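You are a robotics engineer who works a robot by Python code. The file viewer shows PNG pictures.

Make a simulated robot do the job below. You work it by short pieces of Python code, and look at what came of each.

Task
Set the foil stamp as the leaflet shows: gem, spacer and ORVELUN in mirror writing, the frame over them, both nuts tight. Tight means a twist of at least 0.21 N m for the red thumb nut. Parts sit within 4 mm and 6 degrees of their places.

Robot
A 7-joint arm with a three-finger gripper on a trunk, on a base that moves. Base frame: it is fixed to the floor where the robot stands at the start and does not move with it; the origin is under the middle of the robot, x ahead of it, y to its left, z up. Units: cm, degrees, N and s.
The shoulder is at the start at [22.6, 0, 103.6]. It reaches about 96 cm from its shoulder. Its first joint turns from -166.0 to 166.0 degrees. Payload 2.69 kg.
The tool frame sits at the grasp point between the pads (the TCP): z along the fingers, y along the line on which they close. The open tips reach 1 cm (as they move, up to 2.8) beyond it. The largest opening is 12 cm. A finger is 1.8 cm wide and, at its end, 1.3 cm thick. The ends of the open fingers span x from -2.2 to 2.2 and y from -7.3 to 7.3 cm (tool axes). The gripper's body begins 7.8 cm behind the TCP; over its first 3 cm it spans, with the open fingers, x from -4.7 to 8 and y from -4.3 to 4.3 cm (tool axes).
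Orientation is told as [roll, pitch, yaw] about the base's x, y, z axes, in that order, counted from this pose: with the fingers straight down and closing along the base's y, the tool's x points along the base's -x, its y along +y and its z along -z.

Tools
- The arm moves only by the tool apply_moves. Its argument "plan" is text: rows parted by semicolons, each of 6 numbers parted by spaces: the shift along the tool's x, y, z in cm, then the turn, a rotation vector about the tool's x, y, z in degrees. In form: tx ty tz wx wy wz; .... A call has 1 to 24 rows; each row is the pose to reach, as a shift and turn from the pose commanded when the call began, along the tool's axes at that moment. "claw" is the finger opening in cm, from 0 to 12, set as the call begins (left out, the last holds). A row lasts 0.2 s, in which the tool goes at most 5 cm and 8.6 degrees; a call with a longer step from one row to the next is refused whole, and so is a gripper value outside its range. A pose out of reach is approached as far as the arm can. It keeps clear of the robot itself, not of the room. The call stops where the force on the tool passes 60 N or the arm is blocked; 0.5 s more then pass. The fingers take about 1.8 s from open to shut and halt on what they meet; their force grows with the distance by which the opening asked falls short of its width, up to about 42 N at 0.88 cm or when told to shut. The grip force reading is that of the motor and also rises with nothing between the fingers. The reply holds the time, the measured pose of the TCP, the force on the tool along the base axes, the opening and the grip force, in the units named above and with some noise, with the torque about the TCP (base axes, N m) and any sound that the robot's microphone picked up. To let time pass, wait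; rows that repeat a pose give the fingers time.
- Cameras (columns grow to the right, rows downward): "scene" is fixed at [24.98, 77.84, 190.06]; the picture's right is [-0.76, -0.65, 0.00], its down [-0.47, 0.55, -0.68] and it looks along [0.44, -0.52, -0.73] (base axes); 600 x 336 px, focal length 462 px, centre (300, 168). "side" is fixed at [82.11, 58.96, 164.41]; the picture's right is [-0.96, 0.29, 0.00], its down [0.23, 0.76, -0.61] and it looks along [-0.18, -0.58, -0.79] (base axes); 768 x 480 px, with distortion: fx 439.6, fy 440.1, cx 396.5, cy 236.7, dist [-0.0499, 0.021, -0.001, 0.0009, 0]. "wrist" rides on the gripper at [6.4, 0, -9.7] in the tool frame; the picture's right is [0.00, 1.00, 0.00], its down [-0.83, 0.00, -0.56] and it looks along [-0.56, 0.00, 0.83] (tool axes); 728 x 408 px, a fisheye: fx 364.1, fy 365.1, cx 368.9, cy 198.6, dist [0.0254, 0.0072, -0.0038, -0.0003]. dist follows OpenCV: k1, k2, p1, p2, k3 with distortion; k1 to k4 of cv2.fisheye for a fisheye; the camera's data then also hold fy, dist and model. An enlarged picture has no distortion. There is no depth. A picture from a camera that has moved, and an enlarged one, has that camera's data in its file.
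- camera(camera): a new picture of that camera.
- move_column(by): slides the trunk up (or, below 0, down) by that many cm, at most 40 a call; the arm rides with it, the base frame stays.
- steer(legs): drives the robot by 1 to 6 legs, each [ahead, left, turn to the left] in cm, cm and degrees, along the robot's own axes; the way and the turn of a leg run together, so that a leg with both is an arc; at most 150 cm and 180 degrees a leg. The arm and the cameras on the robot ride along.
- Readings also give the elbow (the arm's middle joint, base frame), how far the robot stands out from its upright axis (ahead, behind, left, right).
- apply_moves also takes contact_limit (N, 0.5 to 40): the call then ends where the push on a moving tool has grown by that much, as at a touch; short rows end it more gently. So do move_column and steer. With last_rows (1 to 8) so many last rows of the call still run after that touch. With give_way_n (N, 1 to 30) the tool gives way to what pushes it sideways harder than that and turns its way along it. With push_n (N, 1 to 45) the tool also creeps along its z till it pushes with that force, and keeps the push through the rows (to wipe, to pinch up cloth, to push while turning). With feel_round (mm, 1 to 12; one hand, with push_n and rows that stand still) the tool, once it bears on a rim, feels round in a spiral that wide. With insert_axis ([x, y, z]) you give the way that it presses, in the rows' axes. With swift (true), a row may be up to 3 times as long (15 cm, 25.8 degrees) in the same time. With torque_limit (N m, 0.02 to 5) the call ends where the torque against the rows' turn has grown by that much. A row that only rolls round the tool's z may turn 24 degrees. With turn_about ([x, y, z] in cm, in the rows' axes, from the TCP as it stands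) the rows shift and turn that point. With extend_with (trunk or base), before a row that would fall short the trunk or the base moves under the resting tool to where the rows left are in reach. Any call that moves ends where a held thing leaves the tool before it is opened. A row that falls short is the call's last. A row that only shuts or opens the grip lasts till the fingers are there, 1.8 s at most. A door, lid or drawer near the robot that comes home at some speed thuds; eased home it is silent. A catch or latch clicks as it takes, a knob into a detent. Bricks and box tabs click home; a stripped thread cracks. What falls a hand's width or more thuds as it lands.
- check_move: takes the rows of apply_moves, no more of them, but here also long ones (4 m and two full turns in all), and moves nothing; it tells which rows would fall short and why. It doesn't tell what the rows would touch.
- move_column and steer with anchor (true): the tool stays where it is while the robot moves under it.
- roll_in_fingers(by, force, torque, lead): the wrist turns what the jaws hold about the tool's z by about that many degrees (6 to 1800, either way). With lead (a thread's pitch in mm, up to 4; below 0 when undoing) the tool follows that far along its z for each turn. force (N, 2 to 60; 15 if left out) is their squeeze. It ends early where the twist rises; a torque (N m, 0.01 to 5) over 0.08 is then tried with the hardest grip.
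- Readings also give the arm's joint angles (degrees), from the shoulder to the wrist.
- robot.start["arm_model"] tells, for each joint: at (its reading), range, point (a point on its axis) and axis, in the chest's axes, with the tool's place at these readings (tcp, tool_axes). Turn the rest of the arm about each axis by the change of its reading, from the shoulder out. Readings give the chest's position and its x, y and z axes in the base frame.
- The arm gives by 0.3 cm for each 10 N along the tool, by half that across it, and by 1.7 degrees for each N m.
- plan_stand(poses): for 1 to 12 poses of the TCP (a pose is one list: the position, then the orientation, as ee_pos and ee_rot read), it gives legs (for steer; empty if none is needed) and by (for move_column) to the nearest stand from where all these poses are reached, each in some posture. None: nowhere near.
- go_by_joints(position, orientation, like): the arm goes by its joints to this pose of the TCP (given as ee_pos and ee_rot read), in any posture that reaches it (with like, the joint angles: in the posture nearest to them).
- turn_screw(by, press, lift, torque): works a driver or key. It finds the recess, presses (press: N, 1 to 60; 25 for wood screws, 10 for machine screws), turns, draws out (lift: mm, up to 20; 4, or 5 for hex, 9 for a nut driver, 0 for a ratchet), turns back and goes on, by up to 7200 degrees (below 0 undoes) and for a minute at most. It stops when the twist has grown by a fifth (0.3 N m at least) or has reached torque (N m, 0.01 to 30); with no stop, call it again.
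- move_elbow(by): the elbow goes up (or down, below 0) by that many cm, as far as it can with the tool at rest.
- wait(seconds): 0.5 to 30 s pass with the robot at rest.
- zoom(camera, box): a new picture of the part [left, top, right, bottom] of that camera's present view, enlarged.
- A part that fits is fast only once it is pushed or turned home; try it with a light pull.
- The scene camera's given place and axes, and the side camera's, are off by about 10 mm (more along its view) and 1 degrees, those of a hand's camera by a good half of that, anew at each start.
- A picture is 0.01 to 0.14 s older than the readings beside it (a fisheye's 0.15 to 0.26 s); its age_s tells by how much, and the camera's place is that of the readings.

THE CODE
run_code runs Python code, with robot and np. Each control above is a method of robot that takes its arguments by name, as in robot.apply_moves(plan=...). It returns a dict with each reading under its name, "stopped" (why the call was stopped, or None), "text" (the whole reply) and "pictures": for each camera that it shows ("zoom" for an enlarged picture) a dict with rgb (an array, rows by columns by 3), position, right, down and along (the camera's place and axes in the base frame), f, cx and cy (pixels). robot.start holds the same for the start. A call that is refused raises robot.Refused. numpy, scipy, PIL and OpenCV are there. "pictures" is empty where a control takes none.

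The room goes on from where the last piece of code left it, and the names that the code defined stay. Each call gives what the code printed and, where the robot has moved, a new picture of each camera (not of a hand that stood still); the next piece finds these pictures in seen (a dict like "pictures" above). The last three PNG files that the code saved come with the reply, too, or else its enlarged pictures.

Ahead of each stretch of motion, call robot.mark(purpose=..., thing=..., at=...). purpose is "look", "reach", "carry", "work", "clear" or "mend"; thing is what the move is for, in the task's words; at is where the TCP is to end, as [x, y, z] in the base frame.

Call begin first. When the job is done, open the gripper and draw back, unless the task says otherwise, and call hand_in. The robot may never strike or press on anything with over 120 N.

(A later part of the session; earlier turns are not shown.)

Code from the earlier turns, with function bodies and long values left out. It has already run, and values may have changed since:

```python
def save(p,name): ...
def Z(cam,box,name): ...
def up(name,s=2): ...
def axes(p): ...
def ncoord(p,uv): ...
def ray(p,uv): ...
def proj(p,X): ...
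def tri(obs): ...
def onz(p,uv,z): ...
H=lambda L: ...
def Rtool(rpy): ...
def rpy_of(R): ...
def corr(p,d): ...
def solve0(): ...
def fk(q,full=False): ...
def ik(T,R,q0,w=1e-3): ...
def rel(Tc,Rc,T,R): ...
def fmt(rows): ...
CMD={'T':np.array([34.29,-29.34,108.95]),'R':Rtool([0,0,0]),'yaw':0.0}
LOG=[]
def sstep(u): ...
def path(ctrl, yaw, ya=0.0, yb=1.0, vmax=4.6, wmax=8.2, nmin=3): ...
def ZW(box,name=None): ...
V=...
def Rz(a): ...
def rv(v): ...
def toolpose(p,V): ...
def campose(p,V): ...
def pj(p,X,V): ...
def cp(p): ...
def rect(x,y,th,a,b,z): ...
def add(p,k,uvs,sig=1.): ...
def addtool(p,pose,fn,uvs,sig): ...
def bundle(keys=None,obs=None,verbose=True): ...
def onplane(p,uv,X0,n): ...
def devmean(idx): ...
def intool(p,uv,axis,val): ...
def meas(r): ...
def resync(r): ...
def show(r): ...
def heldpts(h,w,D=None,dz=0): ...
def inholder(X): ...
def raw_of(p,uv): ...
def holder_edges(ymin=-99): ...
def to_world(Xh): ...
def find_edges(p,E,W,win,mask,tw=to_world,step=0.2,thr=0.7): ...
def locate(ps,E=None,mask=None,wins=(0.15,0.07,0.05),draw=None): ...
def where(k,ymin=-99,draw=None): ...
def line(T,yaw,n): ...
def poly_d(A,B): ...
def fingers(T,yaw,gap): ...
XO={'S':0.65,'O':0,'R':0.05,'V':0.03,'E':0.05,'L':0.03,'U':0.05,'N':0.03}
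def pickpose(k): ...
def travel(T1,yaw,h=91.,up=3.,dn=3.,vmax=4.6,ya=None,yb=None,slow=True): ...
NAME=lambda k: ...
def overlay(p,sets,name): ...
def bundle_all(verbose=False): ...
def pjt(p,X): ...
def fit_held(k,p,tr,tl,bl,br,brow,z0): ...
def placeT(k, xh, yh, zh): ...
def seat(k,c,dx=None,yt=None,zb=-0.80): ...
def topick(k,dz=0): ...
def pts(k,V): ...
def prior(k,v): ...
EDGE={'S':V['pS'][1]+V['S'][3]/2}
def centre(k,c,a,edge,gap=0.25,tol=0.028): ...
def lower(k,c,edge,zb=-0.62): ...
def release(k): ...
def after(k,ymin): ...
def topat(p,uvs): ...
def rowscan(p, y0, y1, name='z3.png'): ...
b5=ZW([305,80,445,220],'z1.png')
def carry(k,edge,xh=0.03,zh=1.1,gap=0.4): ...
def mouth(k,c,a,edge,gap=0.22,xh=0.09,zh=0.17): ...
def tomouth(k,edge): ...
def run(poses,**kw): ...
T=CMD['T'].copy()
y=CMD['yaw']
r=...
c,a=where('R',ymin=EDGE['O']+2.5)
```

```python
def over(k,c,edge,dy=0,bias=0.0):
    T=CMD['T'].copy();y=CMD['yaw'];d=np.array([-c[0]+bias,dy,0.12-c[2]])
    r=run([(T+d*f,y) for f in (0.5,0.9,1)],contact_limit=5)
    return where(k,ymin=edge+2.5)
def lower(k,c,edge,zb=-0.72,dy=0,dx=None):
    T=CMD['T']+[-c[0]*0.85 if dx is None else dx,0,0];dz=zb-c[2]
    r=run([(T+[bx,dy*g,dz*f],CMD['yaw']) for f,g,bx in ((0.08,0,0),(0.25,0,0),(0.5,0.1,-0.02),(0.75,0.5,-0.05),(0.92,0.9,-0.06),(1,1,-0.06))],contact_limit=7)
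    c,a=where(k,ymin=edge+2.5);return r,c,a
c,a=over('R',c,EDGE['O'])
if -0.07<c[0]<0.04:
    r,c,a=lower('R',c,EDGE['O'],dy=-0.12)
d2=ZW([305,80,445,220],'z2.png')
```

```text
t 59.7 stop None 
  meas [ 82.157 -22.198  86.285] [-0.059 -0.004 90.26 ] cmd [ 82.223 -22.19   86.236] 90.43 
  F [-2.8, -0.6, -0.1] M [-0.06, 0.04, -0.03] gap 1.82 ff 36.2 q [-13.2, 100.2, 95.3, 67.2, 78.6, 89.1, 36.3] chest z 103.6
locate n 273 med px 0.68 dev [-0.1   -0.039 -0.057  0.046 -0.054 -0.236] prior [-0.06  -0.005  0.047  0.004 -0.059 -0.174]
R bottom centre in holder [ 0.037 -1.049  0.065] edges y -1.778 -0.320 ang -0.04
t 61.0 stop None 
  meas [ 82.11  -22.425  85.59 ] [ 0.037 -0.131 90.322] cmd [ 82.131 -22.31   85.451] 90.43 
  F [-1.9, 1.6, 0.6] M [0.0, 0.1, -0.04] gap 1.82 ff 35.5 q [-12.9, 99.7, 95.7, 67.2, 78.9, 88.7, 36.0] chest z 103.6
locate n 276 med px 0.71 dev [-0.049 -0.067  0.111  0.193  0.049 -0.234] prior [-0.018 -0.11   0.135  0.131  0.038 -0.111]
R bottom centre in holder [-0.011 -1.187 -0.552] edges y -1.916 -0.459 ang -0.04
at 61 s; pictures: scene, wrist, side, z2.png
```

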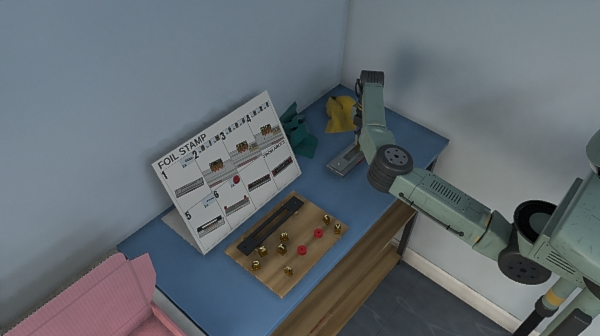

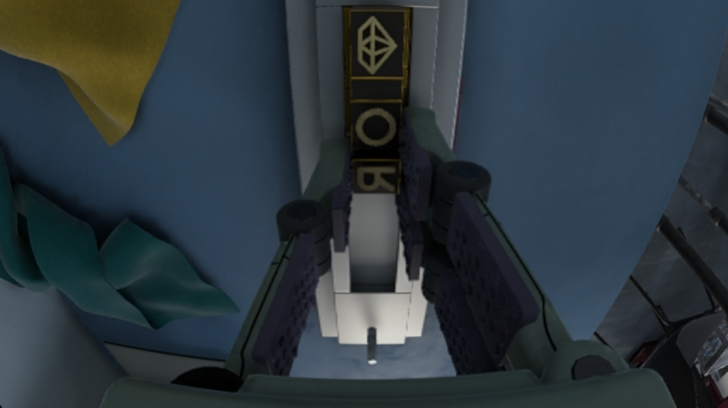

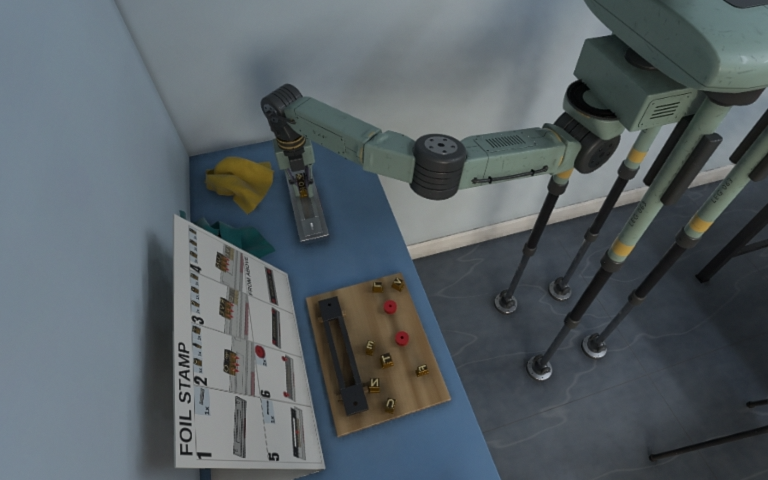

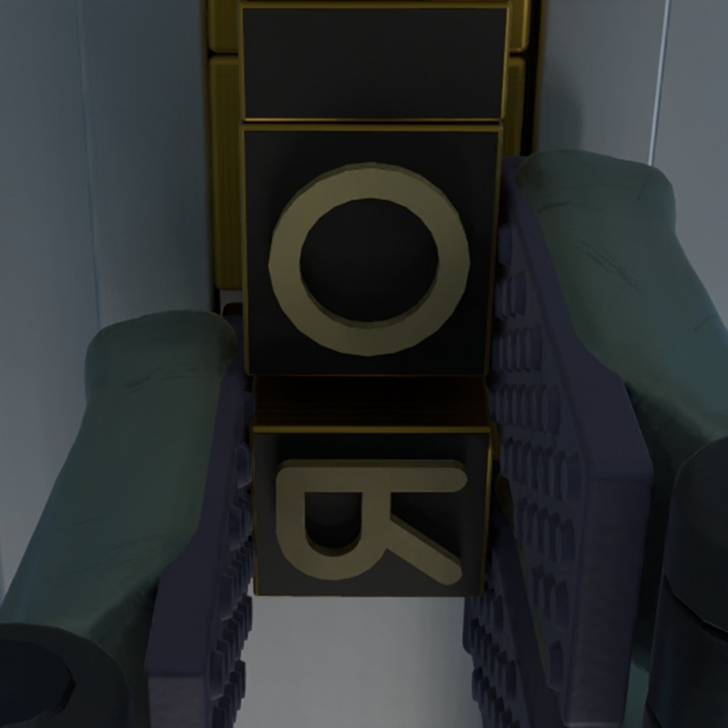

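```python
T=CMD['T'].copy()
r=run([(T+[-0.06,0,-0.18],CMD['yaw'])])
r=release('R')
d2=after('R',0.3);rowscan(d2,-6,0.3)
import os;os.remove('z2.png')
XO.update({'V':0.2,'E':0.38,'L':0.43,'U':0.3,'N':0.2})
r=topick('V',0.05)
b1=ZW([305,80,445,220],'z1.png');V['dev%d'%b1['idx']]=devmean(b1['idx']);print(pj(b1,pts('V',V),V))
print('wanted',pjt(b1,heldpts(np.array([XO['V'],0,1.55,0,0,0]),V['V'][3])))
```

```text
t 61.5 stop None 
  meas [ 82.147 -22.405  85.446] [-0.164 -0.026 90.323] cmd [ 82.071 -22.31   85.271] 90.43 
  F [-0.7, 0.1, 2.2] M [-0.03, 0.01, -0.02] gap 1.82 ff 35.9 q [-13.0, 99.6, 95.7, 67.5, 79.1, 88.4, 35.8] chest z 103.6
t 62.0 stop None 
  meas [ 82.199 -22.371  85.461] [-0.177 -0.012 90.321] cmd [ 82.071 -22.31   85.271] 90.43 
  F [0.7, 0.6, 2.9] M [-0.01, 0.05, -0.01] gap 3.0 ff 0.0 q [-13.0, 99.6, 95.7, 67.4, 79.1, 88.4, 35.9] chest z 103.6
    mean force : [0.53, 0.29, 2.1]
locate n 265 med px 0.88 dev [ 0.055 -0.099  0.049 -0.056 -0.167 -0.147] prior [ 0.124 -0.068  0.188  0.013 -0.177 -0.112]
gold lines at y [-5.   -4.18 -2.31 -2.   -1.55 -0.96]
t 64.9 stop None 
  meas [67.207  9.997 84.642] [-0.002 -0.308 40.98 ] cmd [67.097 10.209 84.504] 40.99 
  F [0.2, 0.0, -0.6] M [0.05, 0.03, -0.01] gap 3.0 ff 0.1 q [-69.2, 96.7, 87.6, 112.6, 83.2, 89.6, 95.5] chest z 103.59
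[[287.41  559.225]
 [285.181 366.669]
 [525.394 367.13 ]
 [511.661 559.528]]
wanted [[496.836 376.363]
 [252.345 375.868]
 [256.76  571.617]
 [484.856 571.944]]
at 65 s; pictures: scene, wrist, side, z3.png, z1.png
```

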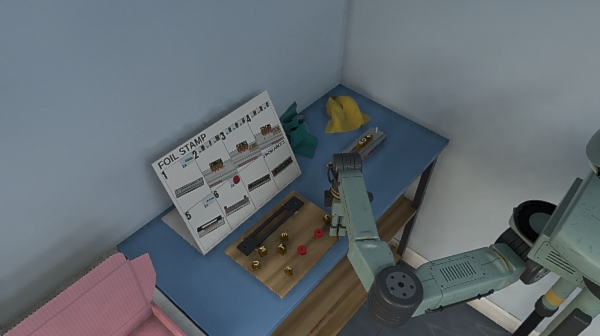

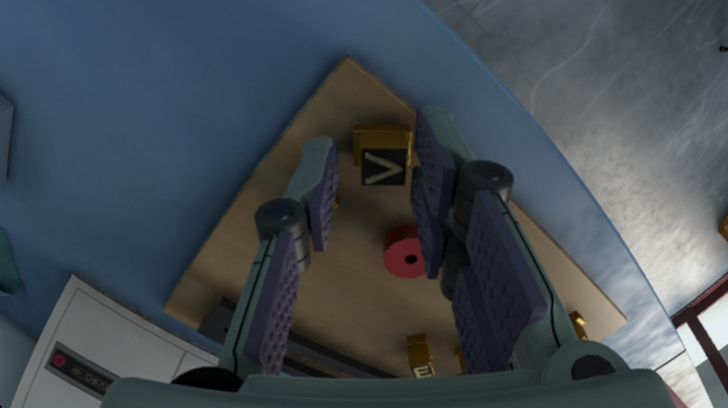

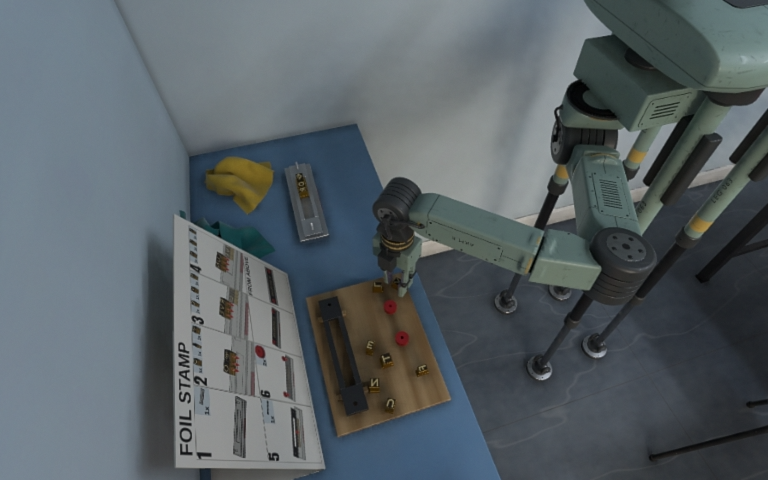

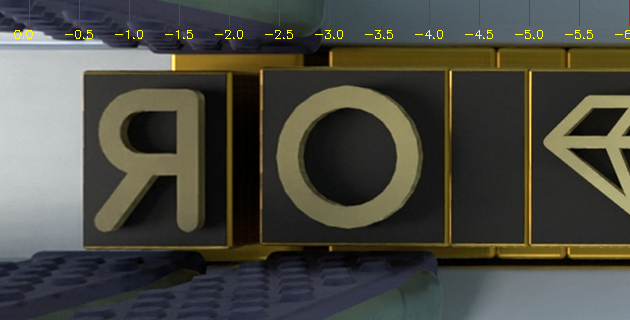

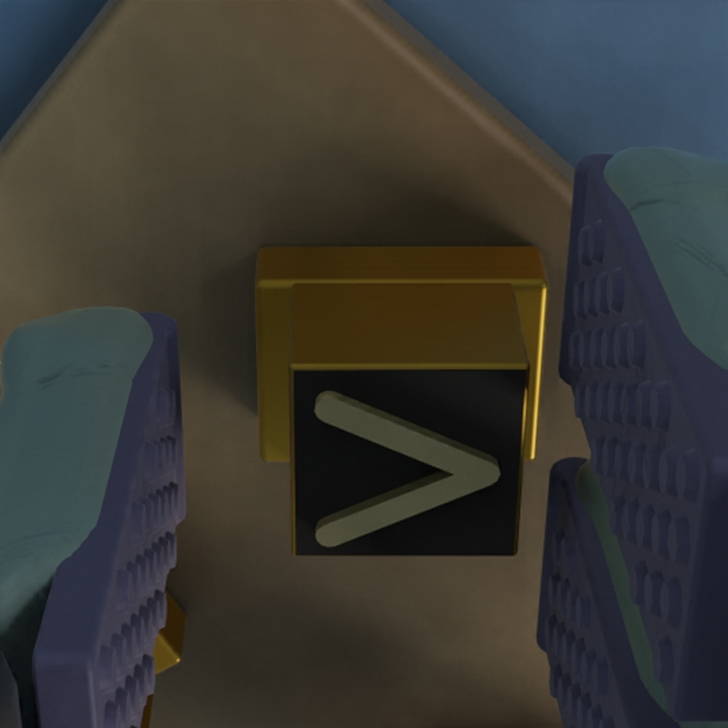

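```python
EDGE['R']=-0.54;EDGE['O']=-2.30
def retrack(g=0.35):
    m=devmean(len(LOG));CMD['T']=CMD['T']+g*m[:3];CMD['R']=rv(g*np.r_[m[3:5],0])@CMD['R']
retrack(0.5)
T=CMD['T']+[0,0,-0.2]+CMD['R'][:,1]*0.22
r=run([(T,CMD['yaw'])])
r=run([(CMD['T'],CMD['yaw'])],claw=0.8)
b5=ZW([305,80,445,220],'z1.png')
```

```text
t 66.0 stop None 
  meas [67.114 10.172 84.459] [-0.018 -0.378 41.091] cmd [67.008 10.269 84.37 ] 40.99 
  F [-0.2, 0.2, 0.4] M [-0.01, -0.01, 0.0] gap 3.0 ff 0.1 q [-69.5, 96.6, 87.7, 112.8, 83.4, 89.5, 95.5] chest z 103.59
t 67.6 stop None 
  meas [67.106 10.212 84.584] [-0.05   0.173 41.18 ] cmd [67.008 10.269 84.37 ] 40.99 
  F [0.0, 1.3, 4.8] M [-0.01, 0.01, -0.01] gap 1.78 ff 36.2 q [-69.5, 96.5, 87.6, 112.4, 82.9, 89.7, 95.8] chest z 103.6
    mean force : [0.3, 0.04, 0.99]
at 68 s; pictures: scene, wrist, side, z1.png
```

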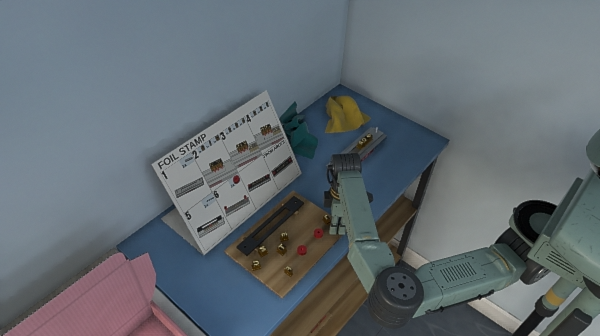

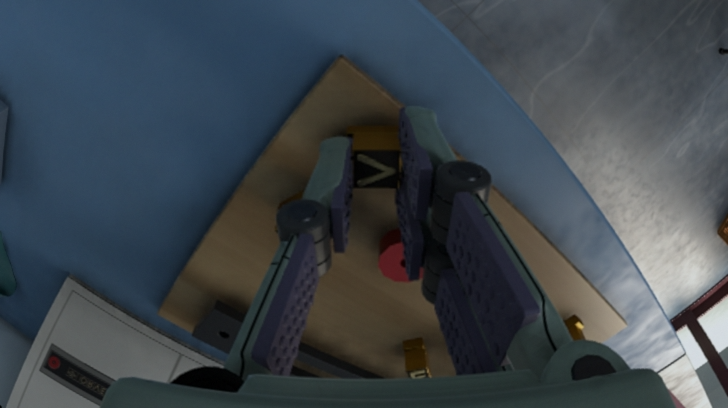

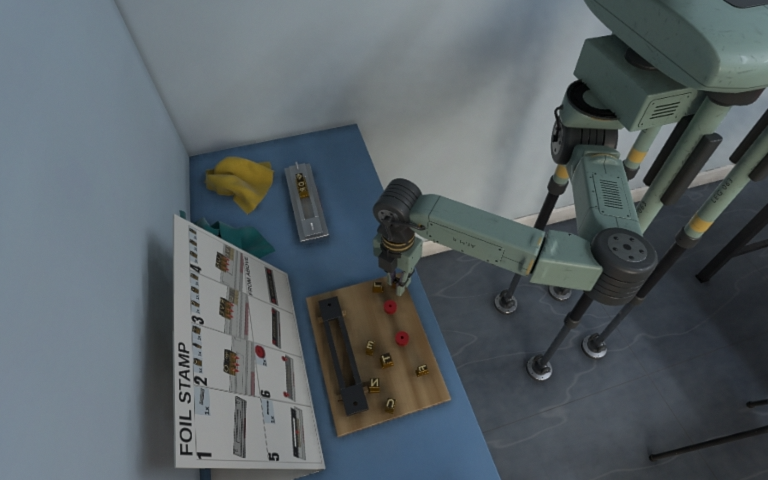

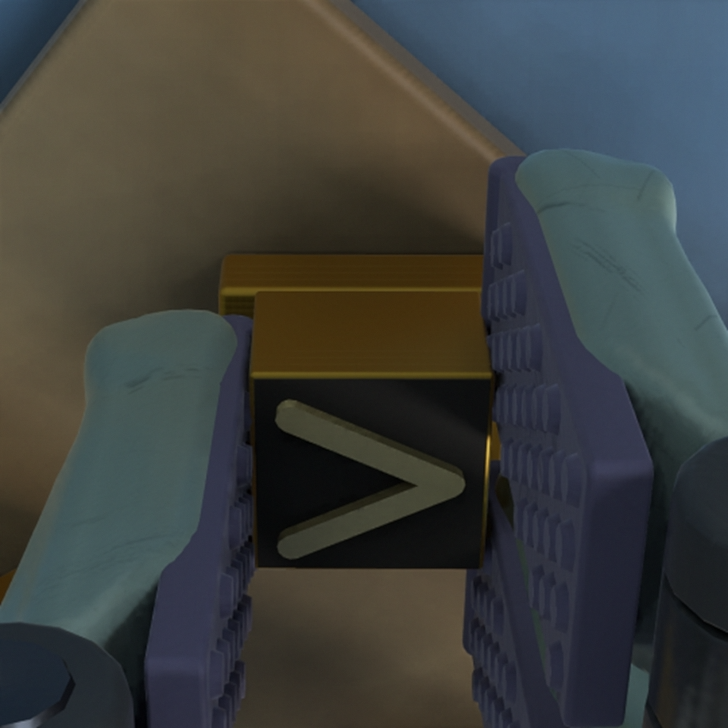

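```python
fit_held('V',b5,(494,376),(251,376),(256,569),(485,570),254,1.6)
def mouth(k,c,a,edge,gap=0.22,xh=0.0,zh=0.12):
    T=CMD['T'].copy();y=CMD['yaw'];dy=edge+gap+V[k][3]/2-c[1];dz=zh-c[2]-0.04;x0=min(0,-0.2-c[0]);x1=xh-c[0]
    f=[(x0*.8,0.35),(x0,0.75),(x0,0.97),(x0+(x1-x0)*.55,1),(x0+(x1-x0)*.92,1),(x1,1)]
    return run([(T+[x,q*dy,q*dz],y-0.5*a*q) for x,q in f],contact_limit=5)
def tomouth(k,edge,gap=0.22):
    r=carry(k,edge,xh=-0.2,zh=1.05,gap=gap+0.15);assert not r['stopped']
    c,a=where(k,ymin=edge+2.5);retrack(0.3)
    r=mouth(k,c,a,edge,gap)
    c,a=where(k,ymin=edge+2.5);return r,c,a
r,c,a=tomouth('V',EDGE['R'])
d2=ZW([305,80,445,220],'z2.png')
```

```text
held V [ 0.181 -0.008  1.603 -0.064 -0.368 -0.218  1.666] res [ 0.4 -0.2  0.1 -0.   0.3  0.6 -0.8 -0.2 -0.2  0. ]
t 70.7 stop None 
  meas [ 81.823 -20.154  87.222] [ 0.017  0.016 90.165] cmd [ 81.885 -20.222  87.265] 90.08 
  F [-0.7, 0.2, -0.5] M [0.02, 0.02, 0.0] gap 1.78 ff 36.9 q [-16.5, 101.4, 94.9, 70.3, 77.6, 89.3, 36.6] chest z 103.59
locate n 179 med px 0.60 dev [-0.106  0.074 -0.15   0.008  0.027 -0.037] prior [-0.065  0.073 -0.048 -0.016  0.017  0.083]
V bottom centre in holder [-0.309  0.738  0.899] edges y -0.095 1.571 ang 0.07
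t 72.0 stop None 
  meas [ 82.122 -20.368  86.405] [ 0.    -0.018 90.033] cmd [ 82.173 -20.425  86.431] 90.05 
  F [0.0, -0.2, -0.6] M [0.01, 0.0, 0.0] gap 1.78 ff 36.6 q [-15.8, 100.7, 95.4, 69.4, 78.1, 88.8, 37.0] chest z 103.59
locate n 196 med px 0.67 dev [-0.171  0.054 -0.156  0.049  0.012 -0.091] prior [-0.056  0.054 -0.031  0.018  0.    -0.014]
V bottom centre in holder [-0.084  0.517  0.06 ] edges y -0.316 1.350 ang -0.02
at 72 s; pictures: scene, wrist, side, z2.png
```

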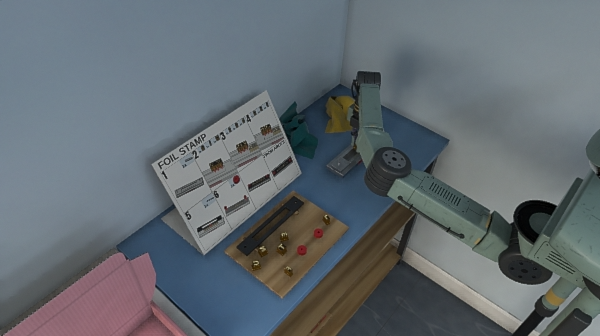

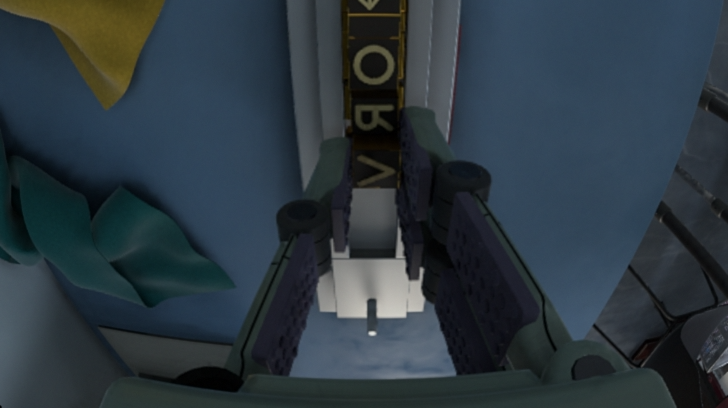

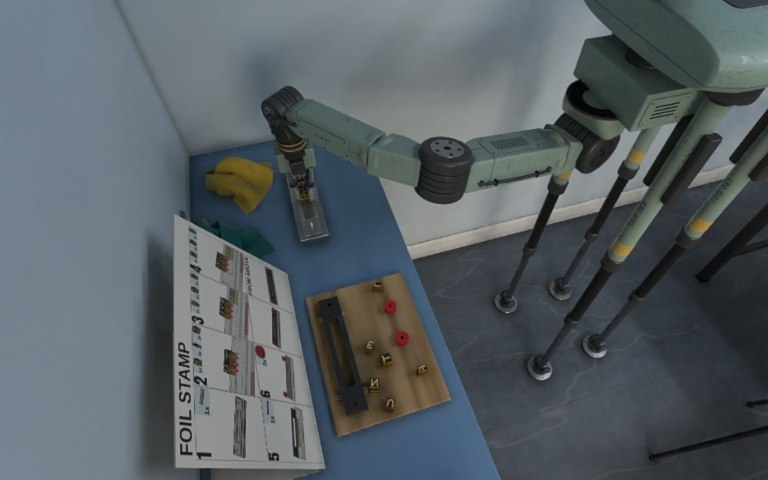

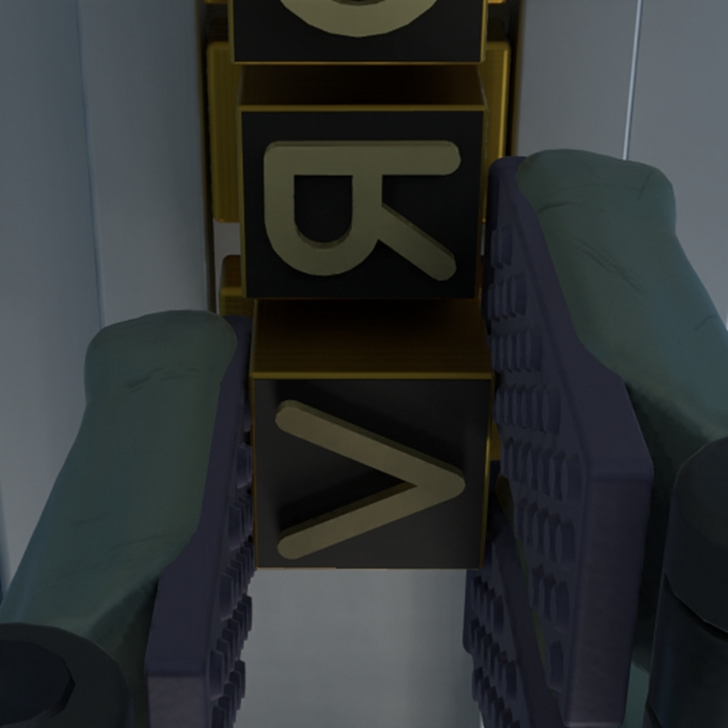

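```python
def lower(k,c,edge,dy,zb=-0.72):
    dx=-c[0]*(1.05 if c[0]<0 else 0.85);T=CMD['T']+[dx,0,0];dz=zb-c[2]
    f=[(0.1,0,0),(0.27,0,0),(0.5,0.1,-0.02),(0.72,0.4,-0.05),(0.87,0.75,-0.07),(0.96,0.95,-0.07),(1,1,-0.07)]
    if abs(dx)>0.04: f=[(0,0,0),(0.02,0,0)]+f
    r=run([(T+[bx,dy*g,dz*q],CMD['yaw']) for q,g,bx in f],contact_limit=7)
    c,a=where(k,ymin=edge+2.5);return r,c,a
r,c,a=lower('V',c,EDGE['R'],dy=-0.82-(c[1]-V['V'][3]/2))
d2=ZW([305,80,445,220],'z2.png')
```

```text
t 74.2 stop None 
  meas [ 82.158 -20.86   85.645] [-0.039  0.047 89.988] cmd [ 82.192 -20.929  85.651] 90.05 
  F [-2.4, 2.5, 0.6] M [0.02, 0.1, -0.01] gap 1.78 ff 36.7 q [-15.2, 100.1, 95.8, 69.1, 78.5, 88.2, 36.8] chest z 103.59
locate n 220 med px 0.69 dev [-0.11   0.074 -0.087 -0.003 -0.03  -0.073] prior [-0.038  0.068 -0.01  -0.047 -0.039 -0.058]
V bottom centre in holder [-0.003  0.029 -0.651] edges y -0.804 0.862 ang -0.00
at 74 s; pictures: scene, wrist, side, z2.png
```

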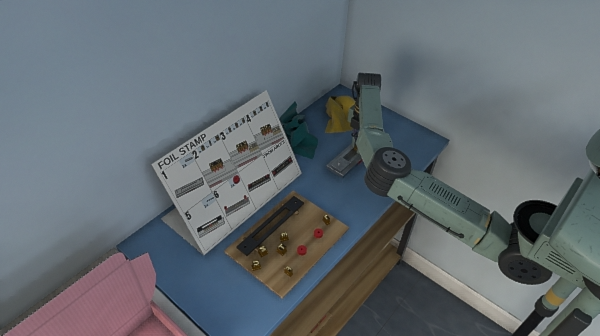

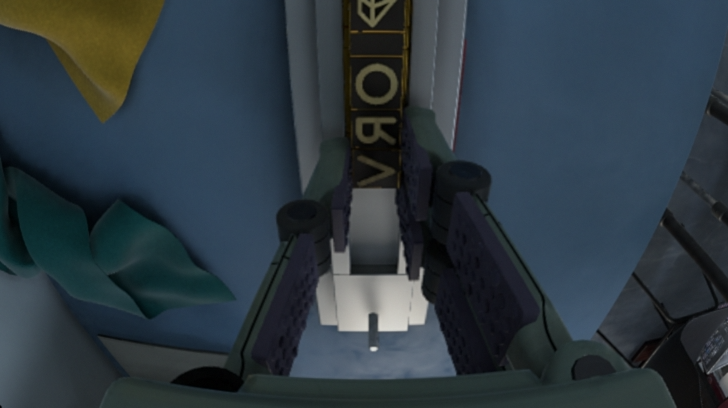

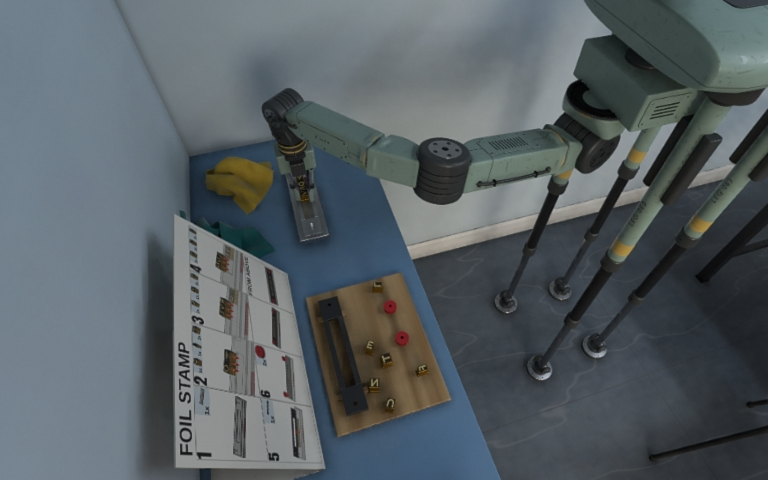

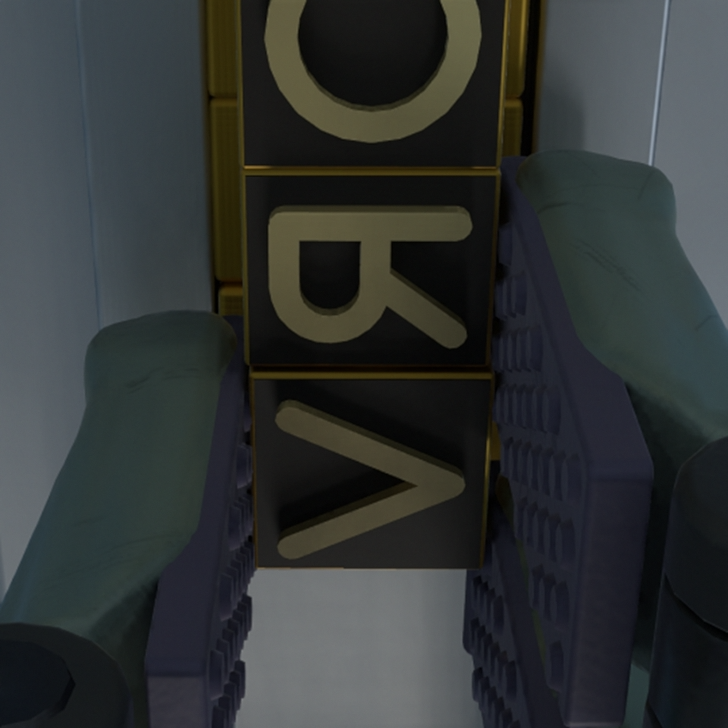

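```python
r=release('V')
d2=after('V',1.6);rowscan(d2,-4.6,1.6);os.remove('z2.png')
def arrive(k,dz=0.0):
    r=topick(k,dz)
    b1=ZW([305,80,445,220],'z1.png');V['dev%d'%b1['idx']]=devmean(b1['idx']);print(pj(b1,pts(k,V),V).round(0).tolist())
    print('wanted',pjt(b1,heldpts(np.array([XO[k],0,1.55,0,0,0]),V[k][3])).round(0).tolist());return r,b1
r,b1=arrive('E')
```

```text
t 75.0 stop None 
  meas [ 82.22  -20.911  85.591] [ 0.06   0.049 90.08 ] cmd [ 82.192 -20.929  85.651] 90.05 
  F [-0.1, -0.4, 0.0] M [-0.01, 0.04, -0.02] gap 3.04 ff 0.1 q [-15.0, 100.0, 95.8, 68.7, 78.5, 88.3, 36.9] chest z 103.59
    mean force : [-1.31, 0.58, 0.53]
locate n 214 med px 0.72 dev [-0.016 -0.011 -0.162 -0.035  0.065 -0.083] prior [ 0.026  0.019 -0.062 -0.049  0.06   0.034]
gold lines at y [-4.22 -2.3  -1.92 -1.9  -1.84 -1.28 -0.8 ]
t 78.5 stop None 
  meas [76.304 22.791 84.317] [ -0.07   -0.147 147.636] cmd [76.256 22.753 84.454] 147.87 
  F [-0.4, 0.1, -0.7] M [0.0, 0.02, 0.04] gap 3.04 ff 0.0 q [-64.3, 101.8, 97.1, 83.3, 77.5, 84.6, 14.7] chest z 103.59
[[263.0, 541.0], [259.0, 380.0], [505.0, 380.0], [495.0, 541.0]]
wanted [[497.0, 374.0], [252.0, 373.0], [256.0, 534.0], [487.0, 535.0]]
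at 78 s; pictures: scene, wrist, side, z3.png, z1.png
```

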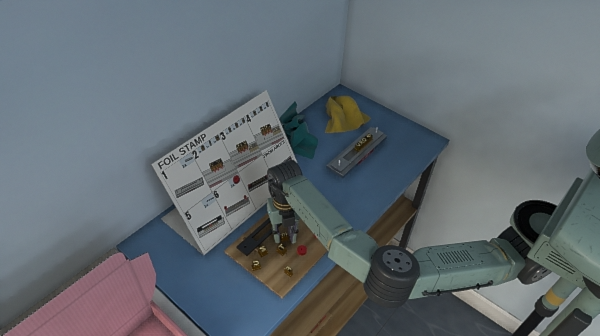

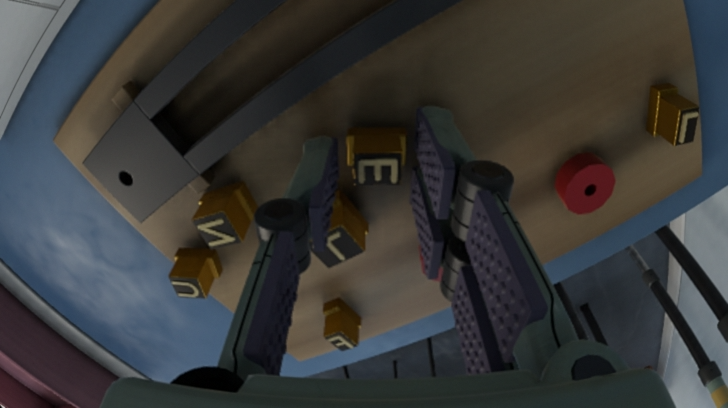

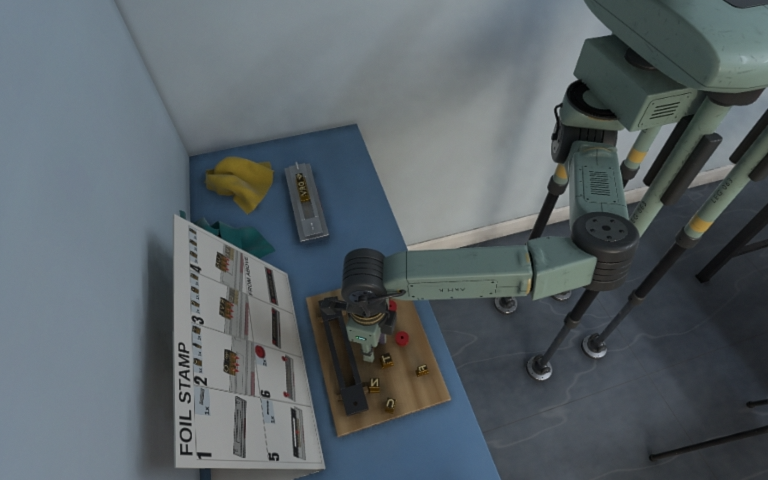

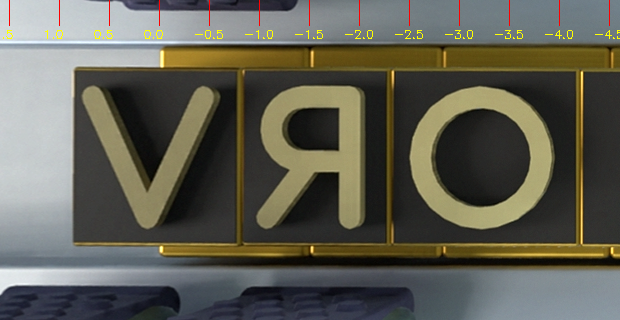

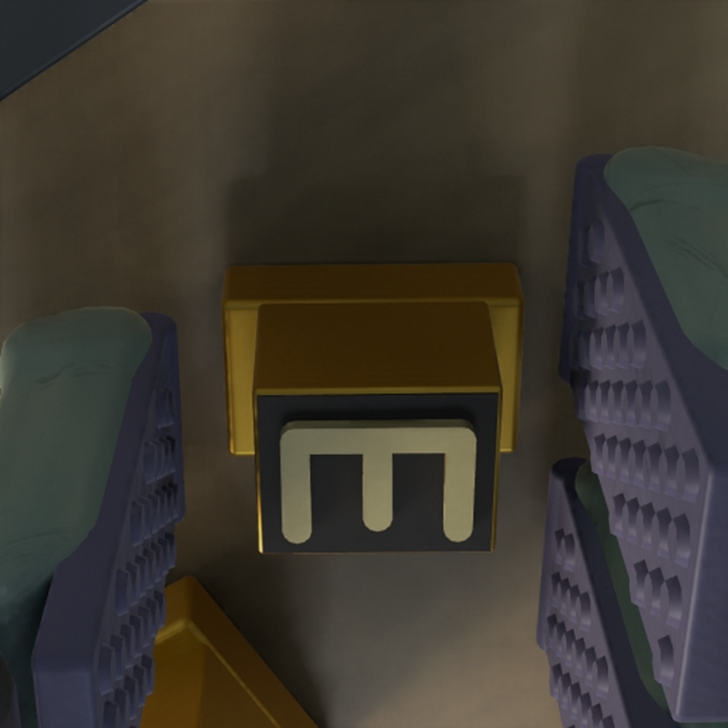

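```python
EDGE['V']=0.87
r=run([(CMD['T'],CMD['yaw'])],claw=0.8)
b5=ZW([305,80,445,220],'z1.png')
```

```text
t 79.4 stop None 
  meas [76.303 22.796 84.366] [ -0.17   -0.159 147.636] cmd [76.256 22.753 84.454] 147.87 
  F [0.3, 0.3, 1.1] M [-0.04, 0.02, 0.02] gap 1.81 ff 35.4 q [-64.3, 101.9, 97.1, 83.3, 77.5, 84.6, 14.7] chest z 103.6
    mean force : [0.13, 0.33, 0.65]
at 79 s; pictures: scene, wrist, side, z1.png
```

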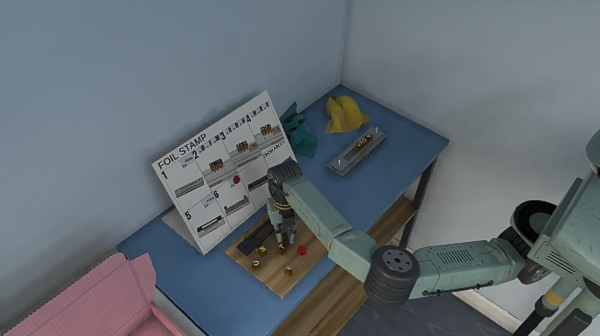

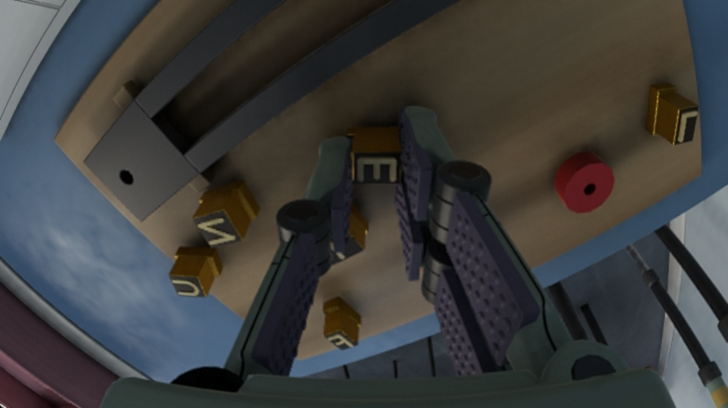

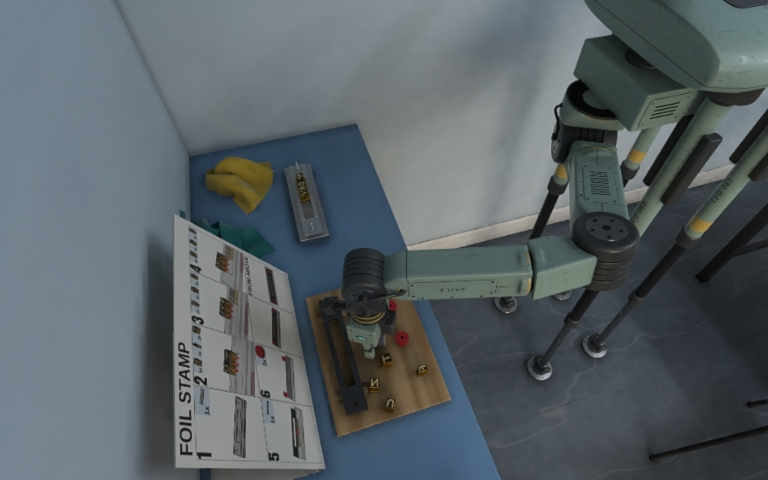

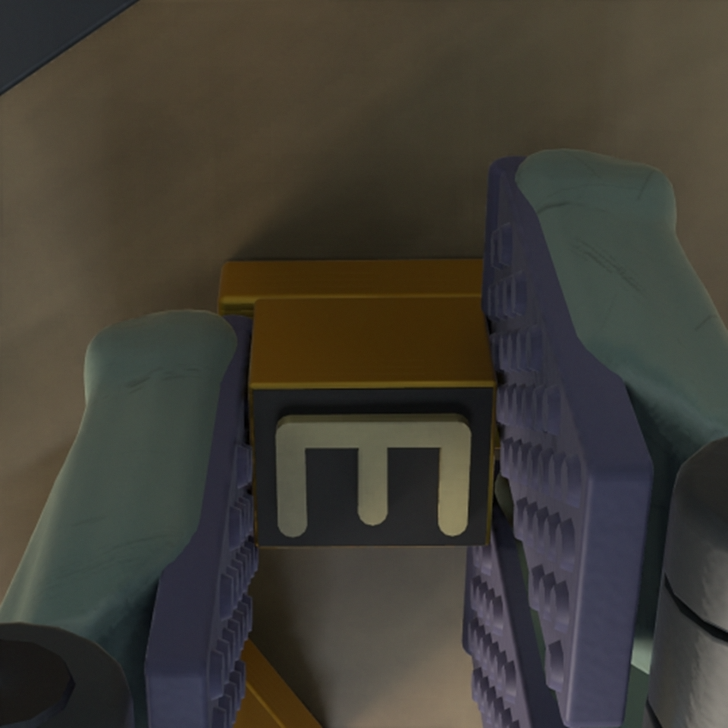

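```python
fit_held('E',b5,(497,385),(249,386),(255,548),(489,546),260,1.48)
def tomouth(k,edge,gap=0.22):
    r=carry(k,edge,xh=-0.17,zh=1.1,gap=gap+0.12);assert not r['stopped']
    c,a=where(k,ymin=edge+2.5);retrack(0.3)
    r=mouth(k,c,a,edge,gap,xh=0.03,zh=0.15)
    c,a=where(k,ymin=edge+2.5);return r,c,a
r,c,a=tomouth('E',EDGE['V'])
d1=ZW([305,80,445,220],'z1.png')
if not r['stopped'] and -0.12<c[0]<0.05 and c[1]-V['E'][3]/2>EDGE['V']+0.08:
    r,c,a=lower('E',c,EDGE['V'],dy=EDGE['V']+0.02-(c[1]-V['E'][3]/2))
    d2=ZW([305,80,445,220],'z1.png')
```

```text
held E [ 0.344 -0.007  1.429 -0.004 -0.162 -0.527  1.363] res [-0.5 -0.2  0.7  0.2  0.3 -0.2 -0.6  0.2 -0.  -0.8]
t 82.7 stop None 
  meas [ 81.843 -18.617  86.978] [-0.179 -0.309 89.771] cmd [ 81.908 -18.822  87.141] 89.77 
  F [1.0, -0.7, -0.6] M [-0.05, -0.02, -0.02] gap 1.81 ff 35.2 q [-18.4, 101.3, 94.8, 71.7, 78.1, 89.2, 37.5] chest z 103.59
locate n 148 med px 0.64 dev [-0.095  0.141 -0.309  0.256 -0.17  -0.051] prior [-0.059  0.206 -0.164  0.309 -0.18  -0.002]
E bottom centre in holder [-0.257  2.049  0.789] edges y 1.368 2.730 ang 0.06
t 84.2 stop None 
  meas [ 82.084 -18.952  86.441] [-0.192 -0.19  89.805] cmd [ 82.177 -19.038  86.413] 89.74 
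  F [0.5, -0.4, -0.3] M [0.05, 0.02, 0.02] gap 1.81 ff 35.0 q [-17.8, 100.8, 95.1, 71.0, 78.4, 88.8, 37.6] chest z 103.59
locate n 141 med px 1.29 dev [-0.242  0.087 -0.146  0.236 -0.177 -0.041] prior [-0.091  0.088  0.027  0.189 -0.193  0.061]
E bottom centre in holder [-0.135  1.777  0.224] edges y 1.096 2.458 ang 0.04
at 84 s; pictures: scene, wrist, side, z1.png
```

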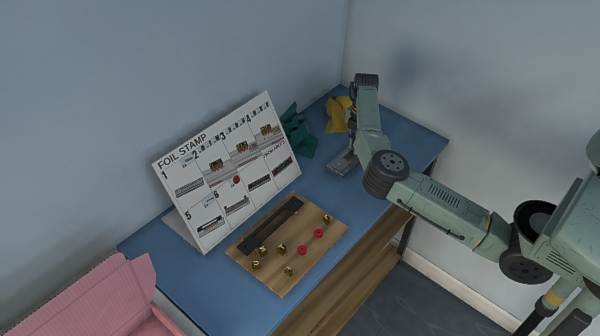

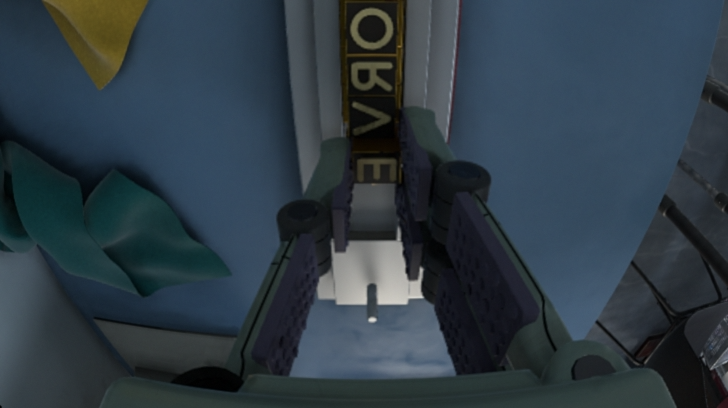

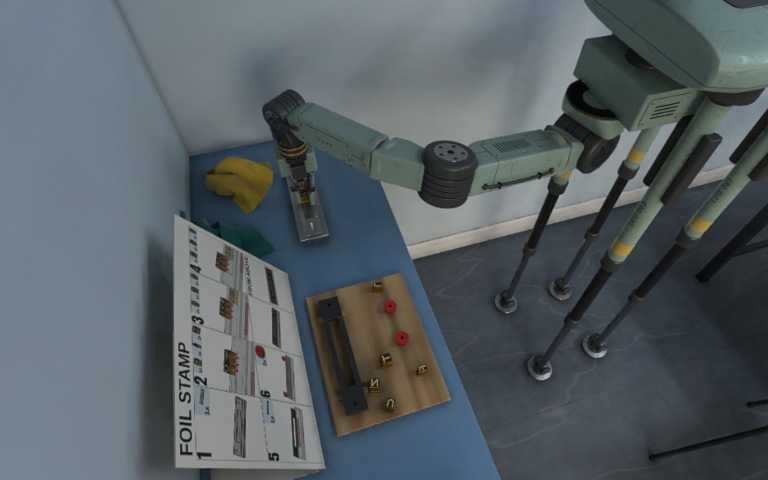

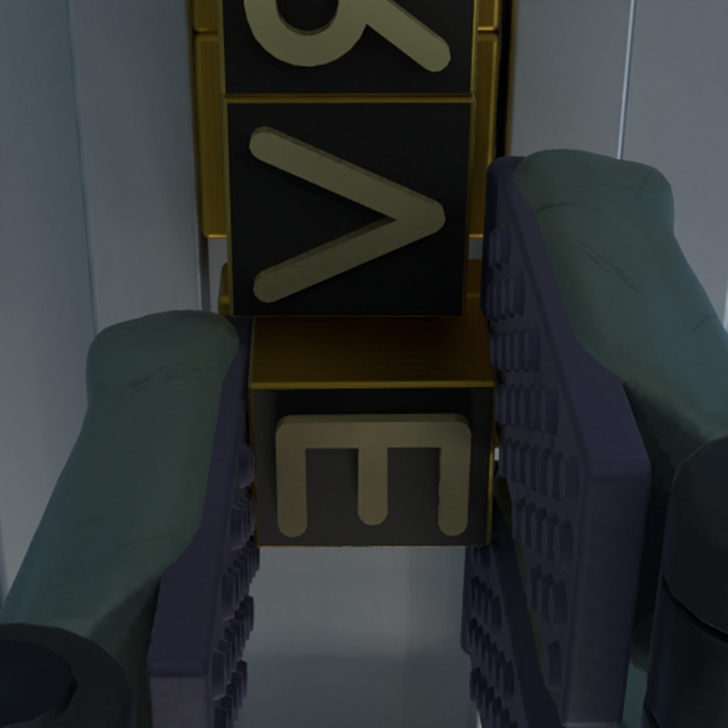

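```python
def where(k,ymin=-99,draw=None):
    n1=ZW([285,0,465,140]);n2=ZW([310,180,435,340])
    T,R=locate([n1,n2],E=holder_edges(min(ymin,7)),draw=draw,wins=(0.2,0.12,0.07,0.05))
    B=inholder(heldpts(V['h'+k],V[k][3],2.39,2.29)@R.T+T);c=B.mean(0);e=B[1]+B[2]-B[0]-B[3];a=np.degrees(np.arctan2(e[1],e[0]))
    print(k,'bottom centre in holder',c,'edges y %.3f %.3f'%(B[:2,1].mean(),B[2:,1].mean()),'ang %.2f'%a); return c,a
c,a=where('E',EDGE['V']+2.5)
r,c,a=lower('E',c,EDGE['V'],dy=EDGE['V']+0.03-(c[1]-V['E'][3]/2),zb=-0.7)
d2=ZW([305,80,445,220],'z1.png')
```

```text
locate n 162 med px 0.72 dev [-0.242  0.009 -0.179  0.127 -0.176 -0.049] prior [-0.091  0.088  0.027  0.189 -0.193  0.061]
E bottom centre in holder [-0.135  1.693  0.191] edges y 1.012 2.374 ang 0.03
t 86.2 stop None 
  meas [ 82.169 -19.14   85.607] [-0.04  -0.249 89.676] cmd [ 82.25  -19.15   85.521] 89.74 
  F [-2.9, 2.1, 1.3] M [0.02, 0.1, -0.07] gap 1.81 ff 35.2 q [-17.4, 100.1, 95.6, 70.7, 78.8, 88.3, 37.7] chest z 103.6
locate n 168 med px 0.75 dev [-0.174  0.002 -0.041  0.263 -0.033 -0.079] prior [-0.083  0.01   0.078  0.249 -0.041 -0.068]
E bottom centre in holder [-0.005  1.582 -0.562] edges y 0.901 2.264 ang 0.00
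at 86 s; pictures: scene, wrist, side, z1.png
```

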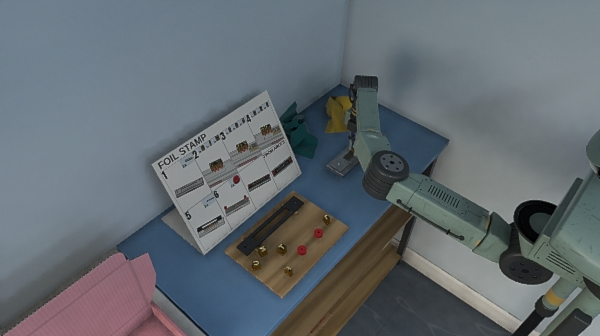

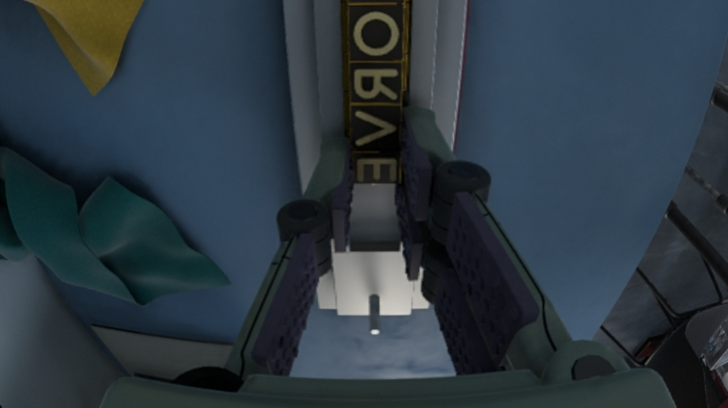

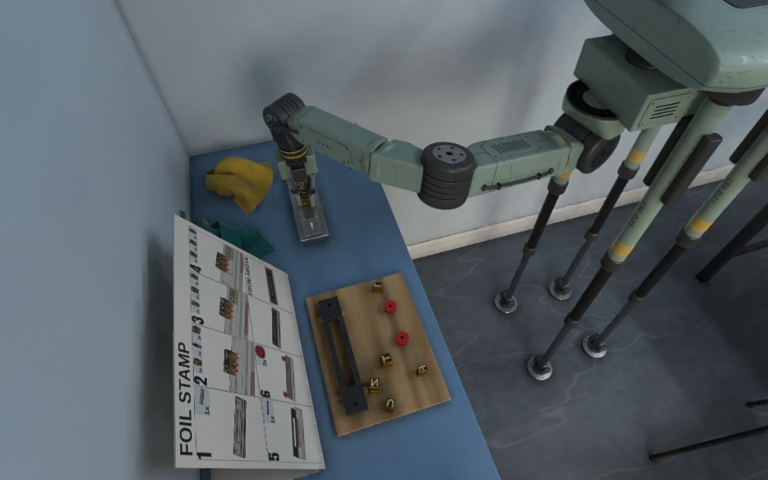

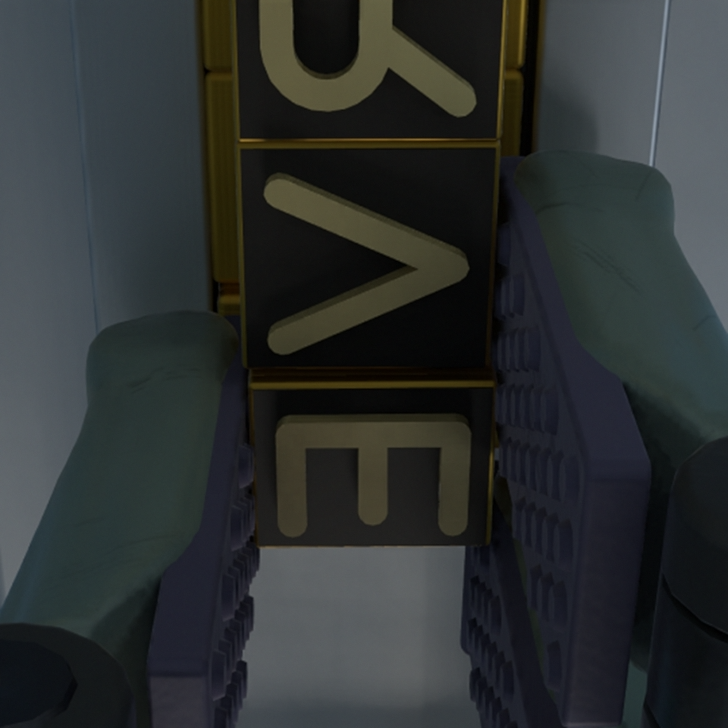

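```python
r=release('E')
d2=after('E',3.0);rowscan(d2,-3.2,3.0);os.remove('z2.png')
def travel(T1,yaw,h=91.,up=3.,dn=3.,vmax=4.6,wmax=8.2,slow=True):
    T=CMD['T'];T1=np.array(T1,float);d=T1-T;L=np.linalg.norm(d[:2]);u=np.r_[d[:2]/L,0];m=min(8,L/3)
    ctrl=[T+[0,0,up*.5],T+[0,0,up*1.3],np.r_[(T+u*m)[:2],h],np.r_[(T1-u*m)[:2],h],T1+[0,0,dn*1.3],T1+[0,0,dn*.5],T1]
    tot=L+2*h-T[2]-T1[2]
    pp=path(ctrl,yaw,ya=up/tot,yb=1-dn/tot,vmax=vmax,wmax=wmax)
    if slow: pp=pp[:-1]+[(pp[-1][0]*.75+pp[-2][0]*.25,yaw),pp[-1]]
    return pp
def topick(k,dz=0,wmax=8.2):
    T,yaw=pickpose(k);yaw=yaw%360
    robot.mark(purpose='reach',thing=NAME(k),at=list(T))
    pp=travel(T+[0,0,dz],yaw,h=91,up=2.6,dn=3.2,wmax=wmax)
    assert len(pp)<=24,len(pp)
    ck=robot.check_move(plan=fmt([rel(CMD['T'],CMD['R'],T,Rtool([0,0,y])) for T,y in pp]))['text'];assert 'every row' in ck,ck
    st=pts('stud',V)[0]
    for P,y in pp:
        if P[2]<T[2]+2.2 and np.linalg.norm(P[:2]-T[:2])<20: assert np.linalg.norm(P[:2]-T[:2])<0.1 and abs(y-yaw)<1,(P,y)
        if np.linalg.norm(P[:2]-st[:2])<3.6: assert P[2]-2.9>st[2]+0.8,P
    return run(pp,**({'swift':True} if wmax>8.6 else {}))
def arrive(k,dz=0.05,wmax=8.2):
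    r=topick(k,dz,wmax)
    b1=ZW([305,80,445,220],'z1.png');V['dev%d'%b1['idx']]=devmean(b1['idx']);print(pj(b1,pts(k,V),V).round(0).tolist())
    print('wanted',pjt(b1,heldpts(np.array([XO[k],0,1.55,0,0,0]),V[k][3])).round(0).tolist());return r,b1
r,b1=arrive('L',wmax=11.5)
```

```text
t 87.0 stop None 
  meas [ 82.146 -19.115  85.401] [ 0.024 -0.233 89.693] cmd [ 82.25  -19.15   85.521] 89.74 
  F [0.1, -0.8, 1.4] M [0.0, 0.0, 0.02] gap 3.02 ff 0.1 q [-17.4, 100.0, 95.7, 70.7, 78.8, 88.2, 37.7] chest z 103.59
    mean force : [-0.52, 0.41, 0.82]
locate n 151 med px 0.49 dev [-0.153  0.018 -0.197  0.243  0.029 -0.125] prior [-0.104  0.032 -0.122  0.233  0.023 -0.05 ]
gold lines at y [-2.28 -1.97 -1.93 -0.8   0.9   1.28  1.31]
t 91.2 stop None 
  meas [71.395  9.161 84.4  ] [   0.167   -0.114 -107.384] cmd [71.278  9.165 84.504] 252.85 
  F [-0.4, 0.5, -0.2] M [-0.05, 0.0, -0.01] gap 3.02 ff 0.1 q [-62.4, 108.1, 97.9, 104.2, 74.0, 78.1, -111.5] chest z 103.55
[[241.0, 526.0], [236.0, 376.0], [480.0, 376.0], [472.0, 525.0]]
wanted [[497.0, 374.0], [252.0, 373.0], [256.0, 523.0], [488.0, 524.0]]
at 91 s; pictures: scene, wrist, side, z3.png, z1.png
```

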